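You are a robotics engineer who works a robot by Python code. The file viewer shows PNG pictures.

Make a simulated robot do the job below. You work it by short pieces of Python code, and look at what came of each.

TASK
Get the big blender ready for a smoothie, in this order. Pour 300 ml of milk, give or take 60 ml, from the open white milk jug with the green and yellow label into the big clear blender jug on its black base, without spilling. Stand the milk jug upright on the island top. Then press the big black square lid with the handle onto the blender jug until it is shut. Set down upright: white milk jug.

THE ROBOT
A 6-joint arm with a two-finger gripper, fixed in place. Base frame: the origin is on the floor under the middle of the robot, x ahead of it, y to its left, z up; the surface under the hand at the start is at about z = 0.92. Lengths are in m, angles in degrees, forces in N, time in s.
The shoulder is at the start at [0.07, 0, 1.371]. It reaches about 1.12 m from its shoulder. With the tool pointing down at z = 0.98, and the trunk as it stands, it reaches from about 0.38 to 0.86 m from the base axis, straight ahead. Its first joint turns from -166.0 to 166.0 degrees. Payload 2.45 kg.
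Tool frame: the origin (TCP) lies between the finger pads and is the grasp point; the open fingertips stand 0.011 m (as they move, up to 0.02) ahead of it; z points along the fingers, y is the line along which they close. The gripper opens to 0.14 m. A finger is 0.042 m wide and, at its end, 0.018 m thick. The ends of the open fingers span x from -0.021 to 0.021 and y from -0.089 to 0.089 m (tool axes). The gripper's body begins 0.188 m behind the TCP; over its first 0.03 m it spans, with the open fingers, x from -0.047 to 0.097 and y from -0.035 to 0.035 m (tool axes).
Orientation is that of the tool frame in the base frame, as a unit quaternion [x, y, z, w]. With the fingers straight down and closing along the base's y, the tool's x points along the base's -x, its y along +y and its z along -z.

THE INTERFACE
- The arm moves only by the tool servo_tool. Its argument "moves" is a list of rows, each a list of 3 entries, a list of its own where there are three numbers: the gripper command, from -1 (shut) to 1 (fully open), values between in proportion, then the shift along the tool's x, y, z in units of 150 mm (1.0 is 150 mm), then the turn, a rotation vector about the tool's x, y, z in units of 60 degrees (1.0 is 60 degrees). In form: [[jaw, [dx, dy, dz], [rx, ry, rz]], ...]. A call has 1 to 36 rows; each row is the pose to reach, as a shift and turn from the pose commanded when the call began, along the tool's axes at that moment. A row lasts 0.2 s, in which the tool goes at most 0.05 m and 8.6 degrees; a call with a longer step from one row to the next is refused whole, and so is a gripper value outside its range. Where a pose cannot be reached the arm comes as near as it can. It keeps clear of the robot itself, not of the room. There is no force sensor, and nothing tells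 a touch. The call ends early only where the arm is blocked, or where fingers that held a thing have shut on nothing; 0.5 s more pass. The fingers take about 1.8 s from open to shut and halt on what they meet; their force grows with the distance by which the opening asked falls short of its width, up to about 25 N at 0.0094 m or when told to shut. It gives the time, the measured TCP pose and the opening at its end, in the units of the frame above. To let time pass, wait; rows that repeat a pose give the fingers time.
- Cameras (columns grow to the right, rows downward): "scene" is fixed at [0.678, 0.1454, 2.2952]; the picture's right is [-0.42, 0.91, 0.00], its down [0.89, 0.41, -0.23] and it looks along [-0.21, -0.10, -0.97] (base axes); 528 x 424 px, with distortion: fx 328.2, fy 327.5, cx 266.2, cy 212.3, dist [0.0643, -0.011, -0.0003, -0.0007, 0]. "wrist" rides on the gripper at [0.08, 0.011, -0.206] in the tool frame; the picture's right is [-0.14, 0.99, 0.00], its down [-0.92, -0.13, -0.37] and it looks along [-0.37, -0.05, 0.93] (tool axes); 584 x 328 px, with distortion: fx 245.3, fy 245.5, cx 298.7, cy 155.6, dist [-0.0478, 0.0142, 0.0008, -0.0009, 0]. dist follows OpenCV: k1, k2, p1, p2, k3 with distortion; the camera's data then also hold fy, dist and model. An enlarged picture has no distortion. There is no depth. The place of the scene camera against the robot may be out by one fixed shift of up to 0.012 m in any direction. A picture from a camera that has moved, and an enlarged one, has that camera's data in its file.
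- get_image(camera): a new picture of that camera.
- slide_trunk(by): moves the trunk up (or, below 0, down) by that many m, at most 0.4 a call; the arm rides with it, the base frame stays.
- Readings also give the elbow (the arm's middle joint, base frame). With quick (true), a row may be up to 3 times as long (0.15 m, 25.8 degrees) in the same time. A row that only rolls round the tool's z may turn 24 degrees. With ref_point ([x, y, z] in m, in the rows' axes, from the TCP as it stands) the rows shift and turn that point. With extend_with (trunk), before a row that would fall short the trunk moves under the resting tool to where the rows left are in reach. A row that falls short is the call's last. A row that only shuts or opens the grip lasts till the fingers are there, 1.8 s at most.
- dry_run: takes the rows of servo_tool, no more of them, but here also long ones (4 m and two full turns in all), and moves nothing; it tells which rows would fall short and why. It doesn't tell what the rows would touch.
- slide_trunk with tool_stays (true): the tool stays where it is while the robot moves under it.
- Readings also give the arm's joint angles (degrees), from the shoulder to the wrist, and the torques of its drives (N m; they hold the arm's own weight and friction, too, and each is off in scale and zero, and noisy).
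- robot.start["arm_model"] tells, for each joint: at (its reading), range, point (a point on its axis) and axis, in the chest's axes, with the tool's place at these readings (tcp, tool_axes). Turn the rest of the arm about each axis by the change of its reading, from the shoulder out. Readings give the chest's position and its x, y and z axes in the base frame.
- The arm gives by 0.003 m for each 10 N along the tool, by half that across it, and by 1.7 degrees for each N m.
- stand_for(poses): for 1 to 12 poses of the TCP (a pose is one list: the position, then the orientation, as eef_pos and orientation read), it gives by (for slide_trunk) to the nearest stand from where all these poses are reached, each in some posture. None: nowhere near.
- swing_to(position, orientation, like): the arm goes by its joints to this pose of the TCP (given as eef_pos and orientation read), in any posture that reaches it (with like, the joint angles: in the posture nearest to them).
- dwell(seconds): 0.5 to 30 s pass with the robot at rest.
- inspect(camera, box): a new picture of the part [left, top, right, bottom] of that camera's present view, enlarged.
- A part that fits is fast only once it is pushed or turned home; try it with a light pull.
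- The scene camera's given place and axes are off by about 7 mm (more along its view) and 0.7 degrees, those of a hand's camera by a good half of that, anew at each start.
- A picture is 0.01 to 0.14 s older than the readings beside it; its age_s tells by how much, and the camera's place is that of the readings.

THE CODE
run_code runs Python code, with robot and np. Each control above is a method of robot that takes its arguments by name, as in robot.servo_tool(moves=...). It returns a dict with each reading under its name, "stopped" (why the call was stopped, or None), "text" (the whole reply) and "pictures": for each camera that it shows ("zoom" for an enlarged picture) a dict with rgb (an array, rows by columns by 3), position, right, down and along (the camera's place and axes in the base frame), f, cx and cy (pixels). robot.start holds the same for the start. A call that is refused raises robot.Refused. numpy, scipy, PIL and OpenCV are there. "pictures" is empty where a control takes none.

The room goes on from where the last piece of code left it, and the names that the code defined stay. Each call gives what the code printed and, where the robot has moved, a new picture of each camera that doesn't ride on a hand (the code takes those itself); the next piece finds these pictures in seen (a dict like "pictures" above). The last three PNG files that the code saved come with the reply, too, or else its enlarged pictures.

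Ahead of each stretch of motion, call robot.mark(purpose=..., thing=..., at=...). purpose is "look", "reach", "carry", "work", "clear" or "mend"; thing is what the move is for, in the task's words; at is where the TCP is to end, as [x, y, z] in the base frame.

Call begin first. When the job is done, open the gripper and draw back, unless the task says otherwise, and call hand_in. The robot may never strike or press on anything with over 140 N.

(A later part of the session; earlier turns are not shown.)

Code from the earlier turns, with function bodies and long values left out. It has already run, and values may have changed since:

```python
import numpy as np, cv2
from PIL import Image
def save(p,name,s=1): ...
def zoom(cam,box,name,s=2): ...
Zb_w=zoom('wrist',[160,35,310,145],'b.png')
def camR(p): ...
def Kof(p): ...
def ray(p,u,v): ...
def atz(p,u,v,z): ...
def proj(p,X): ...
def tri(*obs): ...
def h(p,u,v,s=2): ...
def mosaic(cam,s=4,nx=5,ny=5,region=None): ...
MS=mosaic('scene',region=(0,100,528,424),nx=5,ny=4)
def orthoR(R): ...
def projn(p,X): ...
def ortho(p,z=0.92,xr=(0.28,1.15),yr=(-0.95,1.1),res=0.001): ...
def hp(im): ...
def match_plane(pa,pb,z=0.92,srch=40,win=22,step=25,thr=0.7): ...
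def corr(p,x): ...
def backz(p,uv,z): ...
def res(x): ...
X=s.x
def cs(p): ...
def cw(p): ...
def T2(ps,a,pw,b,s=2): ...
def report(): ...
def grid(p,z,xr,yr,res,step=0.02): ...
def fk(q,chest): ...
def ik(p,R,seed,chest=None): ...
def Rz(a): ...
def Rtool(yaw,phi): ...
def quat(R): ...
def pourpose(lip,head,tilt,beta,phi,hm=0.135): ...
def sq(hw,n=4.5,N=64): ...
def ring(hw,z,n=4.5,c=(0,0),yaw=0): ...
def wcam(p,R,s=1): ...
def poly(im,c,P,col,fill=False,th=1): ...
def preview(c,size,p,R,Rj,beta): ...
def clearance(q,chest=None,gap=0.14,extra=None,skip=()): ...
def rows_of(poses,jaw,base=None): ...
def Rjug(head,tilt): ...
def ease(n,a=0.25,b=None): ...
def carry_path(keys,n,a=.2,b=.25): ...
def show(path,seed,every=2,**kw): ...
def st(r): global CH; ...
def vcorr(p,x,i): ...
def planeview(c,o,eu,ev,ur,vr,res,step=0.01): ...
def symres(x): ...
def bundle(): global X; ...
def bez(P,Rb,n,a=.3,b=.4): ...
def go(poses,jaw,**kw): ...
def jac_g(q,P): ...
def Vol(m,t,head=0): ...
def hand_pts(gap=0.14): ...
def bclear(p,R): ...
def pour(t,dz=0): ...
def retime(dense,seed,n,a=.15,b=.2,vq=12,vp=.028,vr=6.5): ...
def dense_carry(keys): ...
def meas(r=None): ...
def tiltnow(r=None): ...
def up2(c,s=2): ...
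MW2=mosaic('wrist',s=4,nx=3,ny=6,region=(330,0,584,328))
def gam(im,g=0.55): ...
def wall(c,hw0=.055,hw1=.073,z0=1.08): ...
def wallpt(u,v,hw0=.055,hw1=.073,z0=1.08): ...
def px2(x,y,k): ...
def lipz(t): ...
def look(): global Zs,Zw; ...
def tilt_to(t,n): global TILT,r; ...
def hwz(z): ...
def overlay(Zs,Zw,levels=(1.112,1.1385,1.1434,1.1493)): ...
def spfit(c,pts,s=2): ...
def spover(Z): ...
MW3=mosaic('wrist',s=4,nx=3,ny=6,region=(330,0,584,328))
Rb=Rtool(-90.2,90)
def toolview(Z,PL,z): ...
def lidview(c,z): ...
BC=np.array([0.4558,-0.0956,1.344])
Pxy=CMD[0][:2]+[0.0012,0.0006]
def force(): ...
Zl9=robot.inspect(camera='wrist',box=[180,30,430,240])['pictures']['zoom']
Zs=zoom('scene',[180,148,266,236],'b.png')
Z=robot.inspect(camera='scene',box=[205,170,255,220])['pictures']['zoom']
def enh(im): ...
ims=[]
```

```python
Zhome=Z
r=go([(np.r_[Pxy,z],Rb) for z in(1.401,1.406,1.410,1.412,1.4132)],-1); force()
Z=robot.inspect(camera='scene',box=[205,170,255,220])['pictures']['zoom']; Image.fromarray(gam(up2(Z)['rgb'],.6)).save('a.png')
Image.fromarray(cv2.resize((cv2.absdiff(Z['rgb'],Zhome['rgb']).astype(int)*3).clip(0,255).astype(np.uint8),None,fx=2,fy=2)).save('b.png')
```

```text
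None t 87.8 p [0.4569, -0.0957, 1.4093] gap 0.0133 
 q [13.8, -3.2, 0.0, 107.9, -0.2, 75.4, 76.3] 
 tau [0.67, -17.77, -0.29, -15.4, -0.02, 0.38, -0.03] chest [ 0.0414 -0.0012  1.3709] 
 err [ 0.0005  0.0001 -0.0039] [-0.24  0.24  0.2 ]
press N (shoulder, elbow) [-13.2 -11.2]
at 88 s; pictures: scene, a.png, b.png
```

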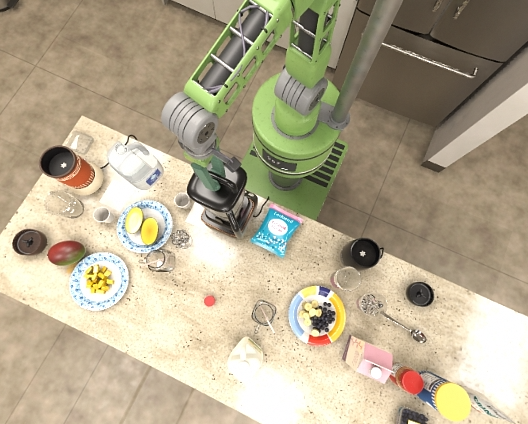

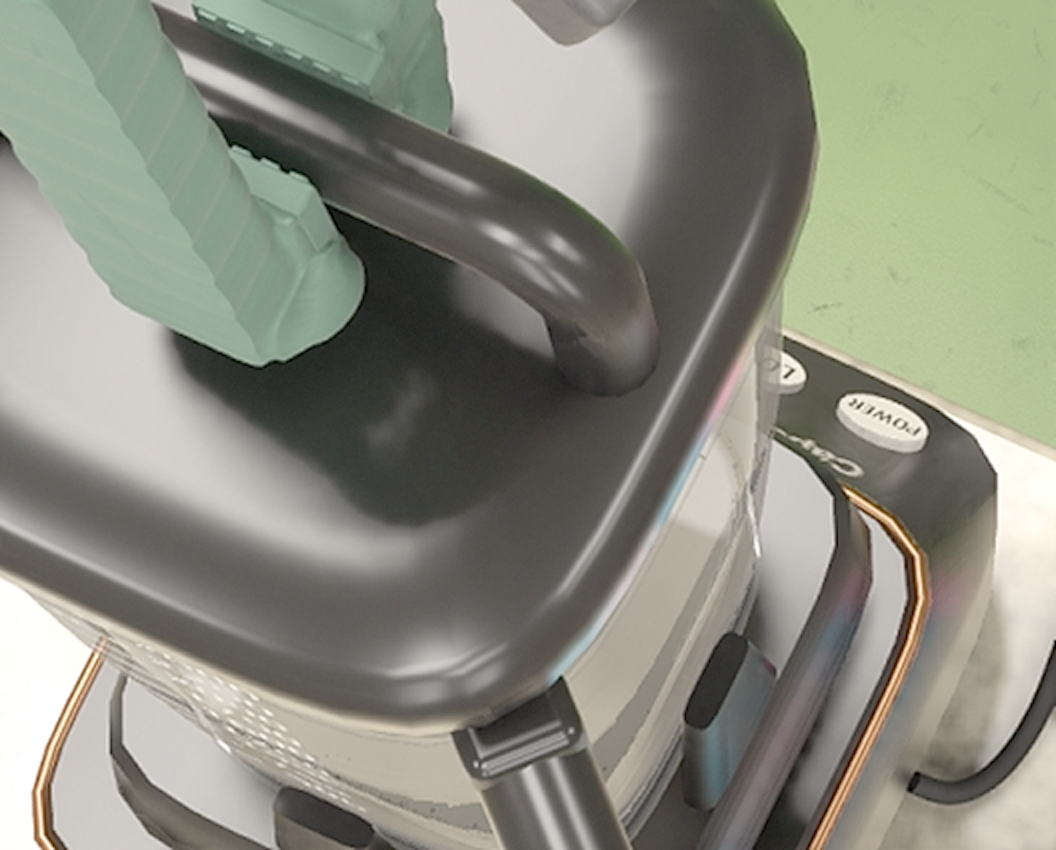

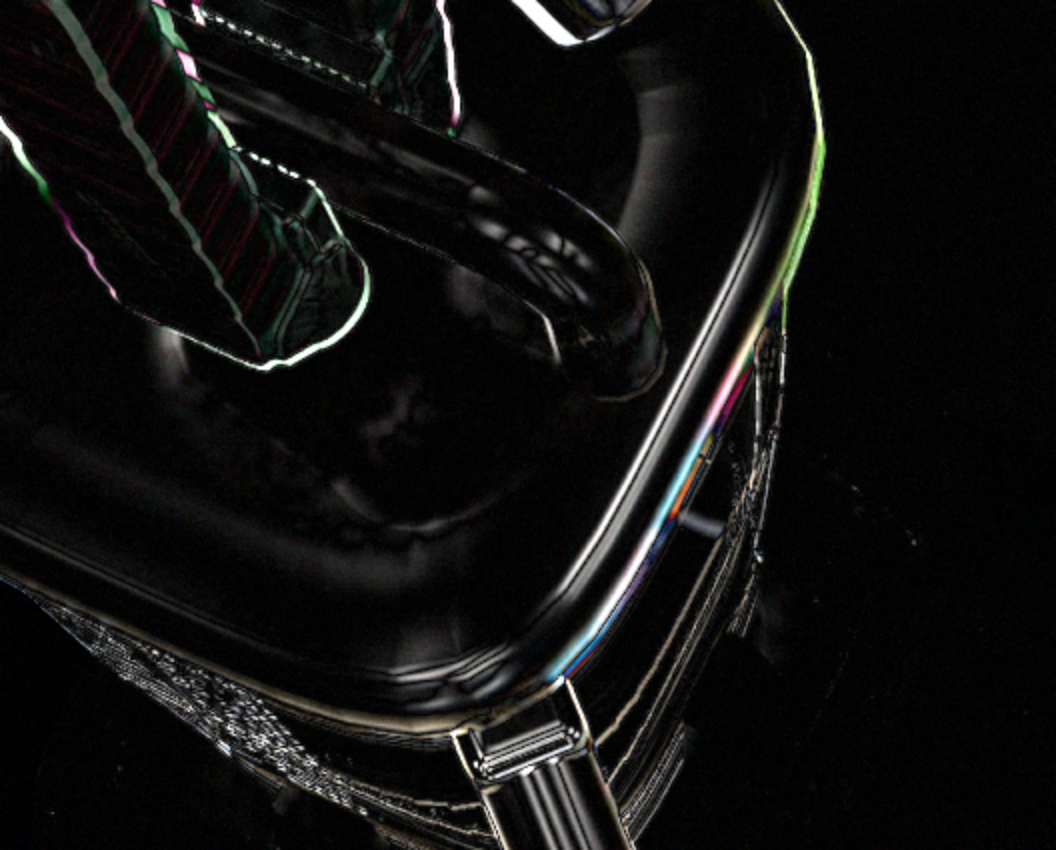

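```python
Pn=np.r_[Pxy,1.4075]; Pf=np.array([0.48,0.0,1.60])
robot.mark(purpose='clear',thing='big black square lid',at=Pf.tolist())
out=bez([Pn,Pn+[0,0,.12],Pn+[0,0.01,.18],Pf],[Rb,Rb],9,.35,.3)
r=go([(np.r_[Pxy,1.410],Rb),(Pn,Rb),(Pn,Rb)]+out,[-1,-1,-0.3]+list(np.linspace(-0.15,1,9)))
W=robot.get_image(camera='wrist')['pictures']['wrist']; save(W,'a.png',2)
Zf=robot.inspect(camera='wrist',box=[220,90,370,230])['pictures']['zoom']; Image.fromarray(gam(up2(Zf)['rgb'],.6)).save('b.png')
MS2=mosaic('scene',region=(0,100,528,424),nx=5,ny=4)
Image.fromarray(cv2.resize(np.vstack([MS['rgb'][480:1760,120:2160],MS2['rgb'][480:1760,120:2160]]),None,fx=.65,fy=.65,interpolation=cv2.INTER_AREA)).save('c.png')
```

```text
None t 91.3 p [0.4811, 0.0008, 1.6009] gap 0.1399 
 q [-0.1, 1.2, 0.0, 74.4, -0.1, 104.4, 90.2] 
 tau [1.57, -15.01, -0.08, -9.93, 0.22, 0.15, -0.03] chest [ 0.0409 -0.0012  1.3711] 
 err [0.0011 0.0008 0.0009] [-0.16  0.16  0.04]
at 91 s; pictures: scene, a.png, b.png, c.png
```

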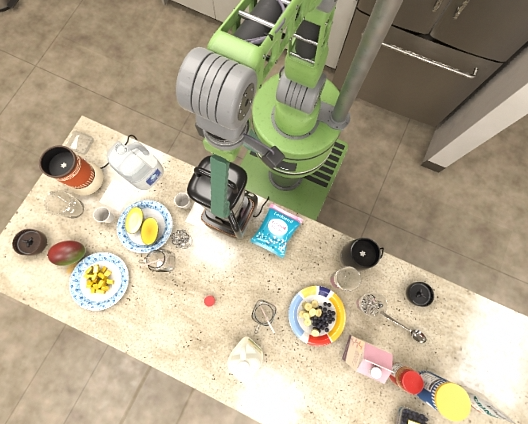

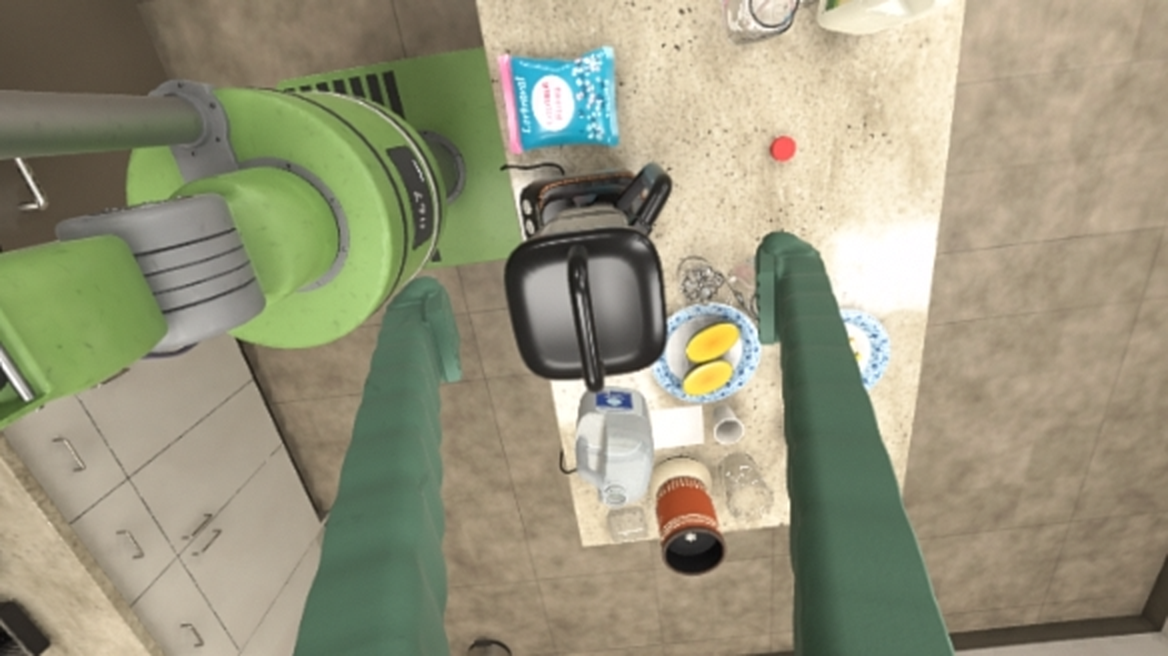

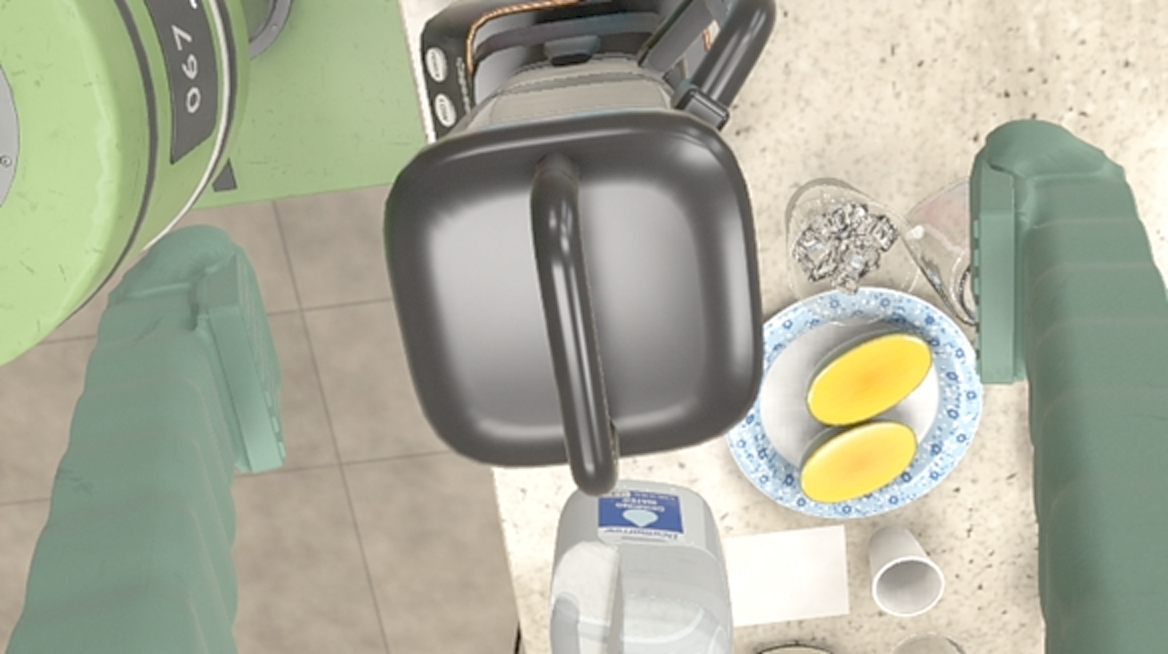

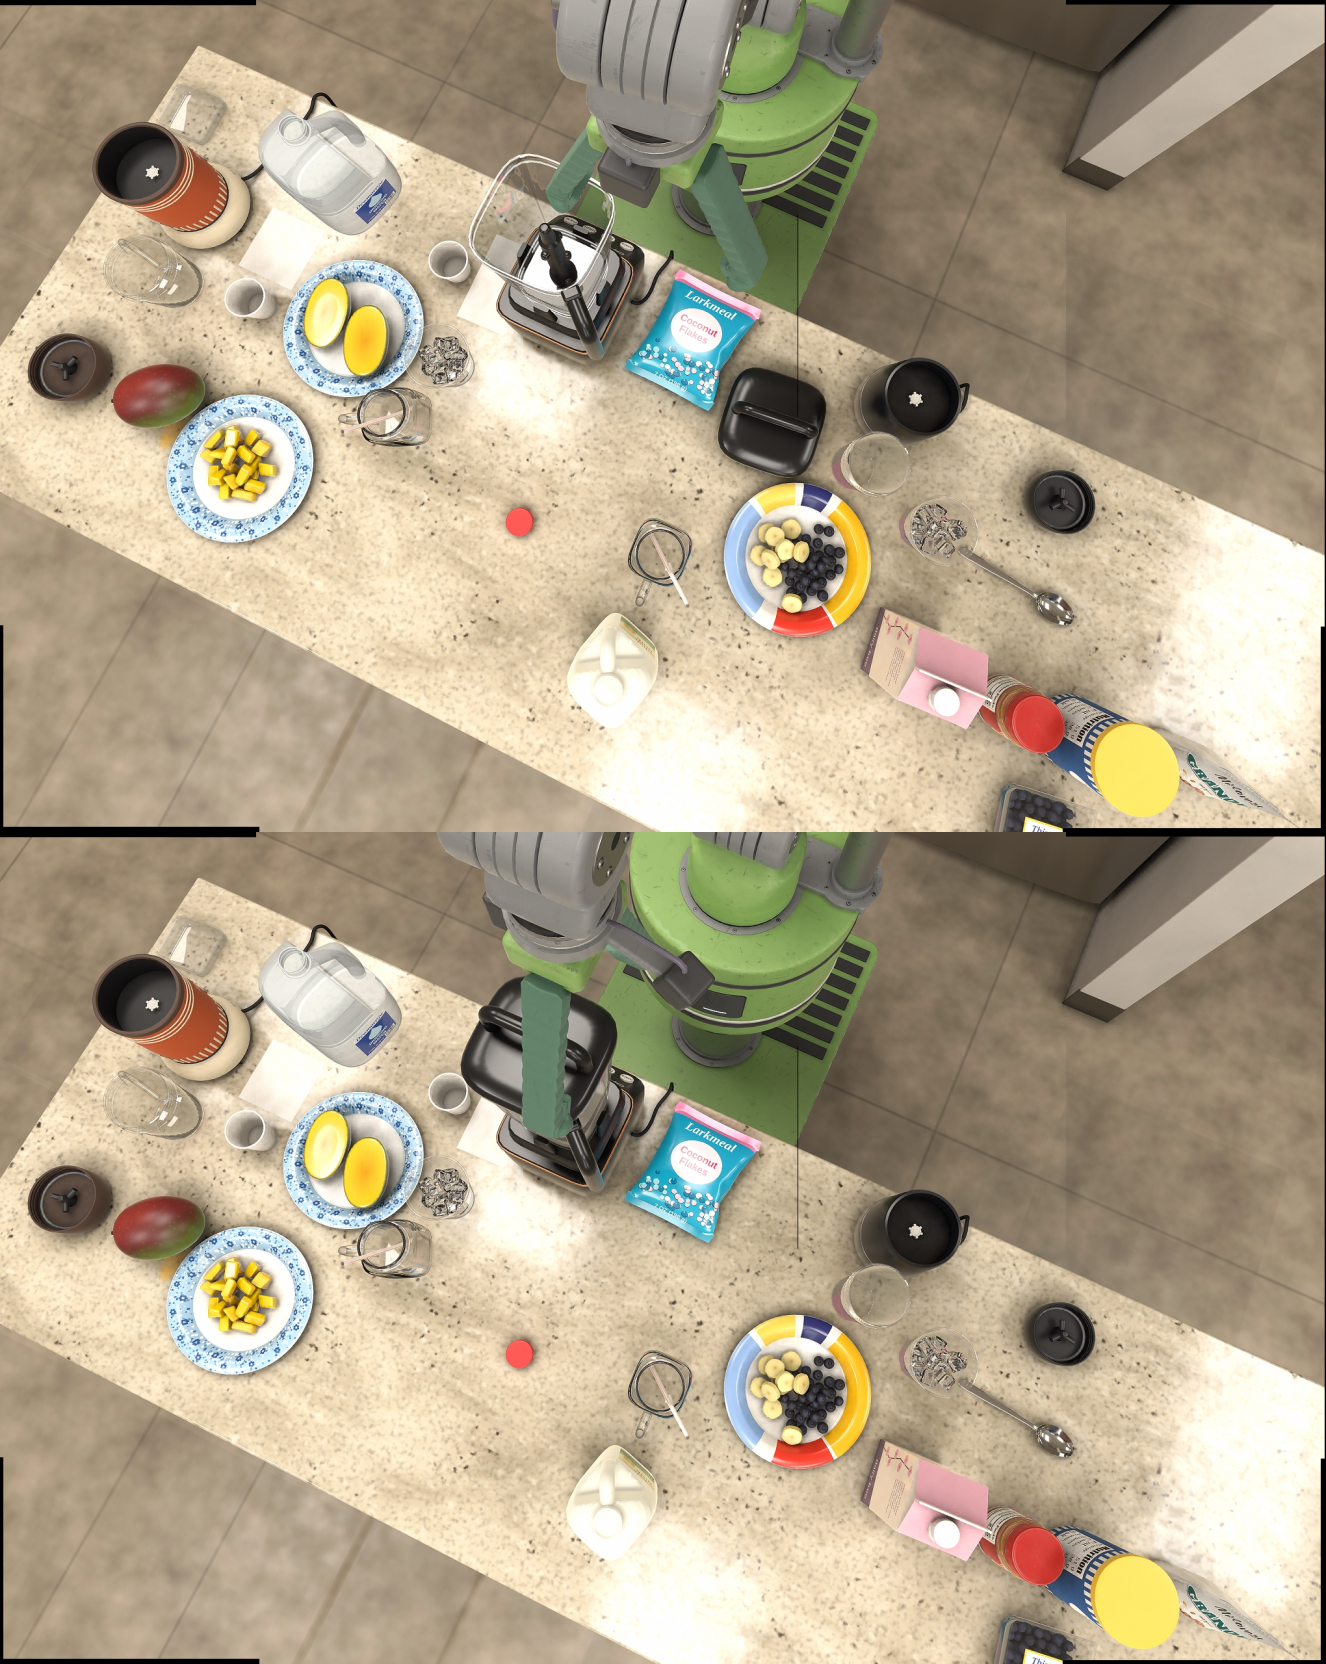

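Request:
hand_in()

```text
Handed in.
```

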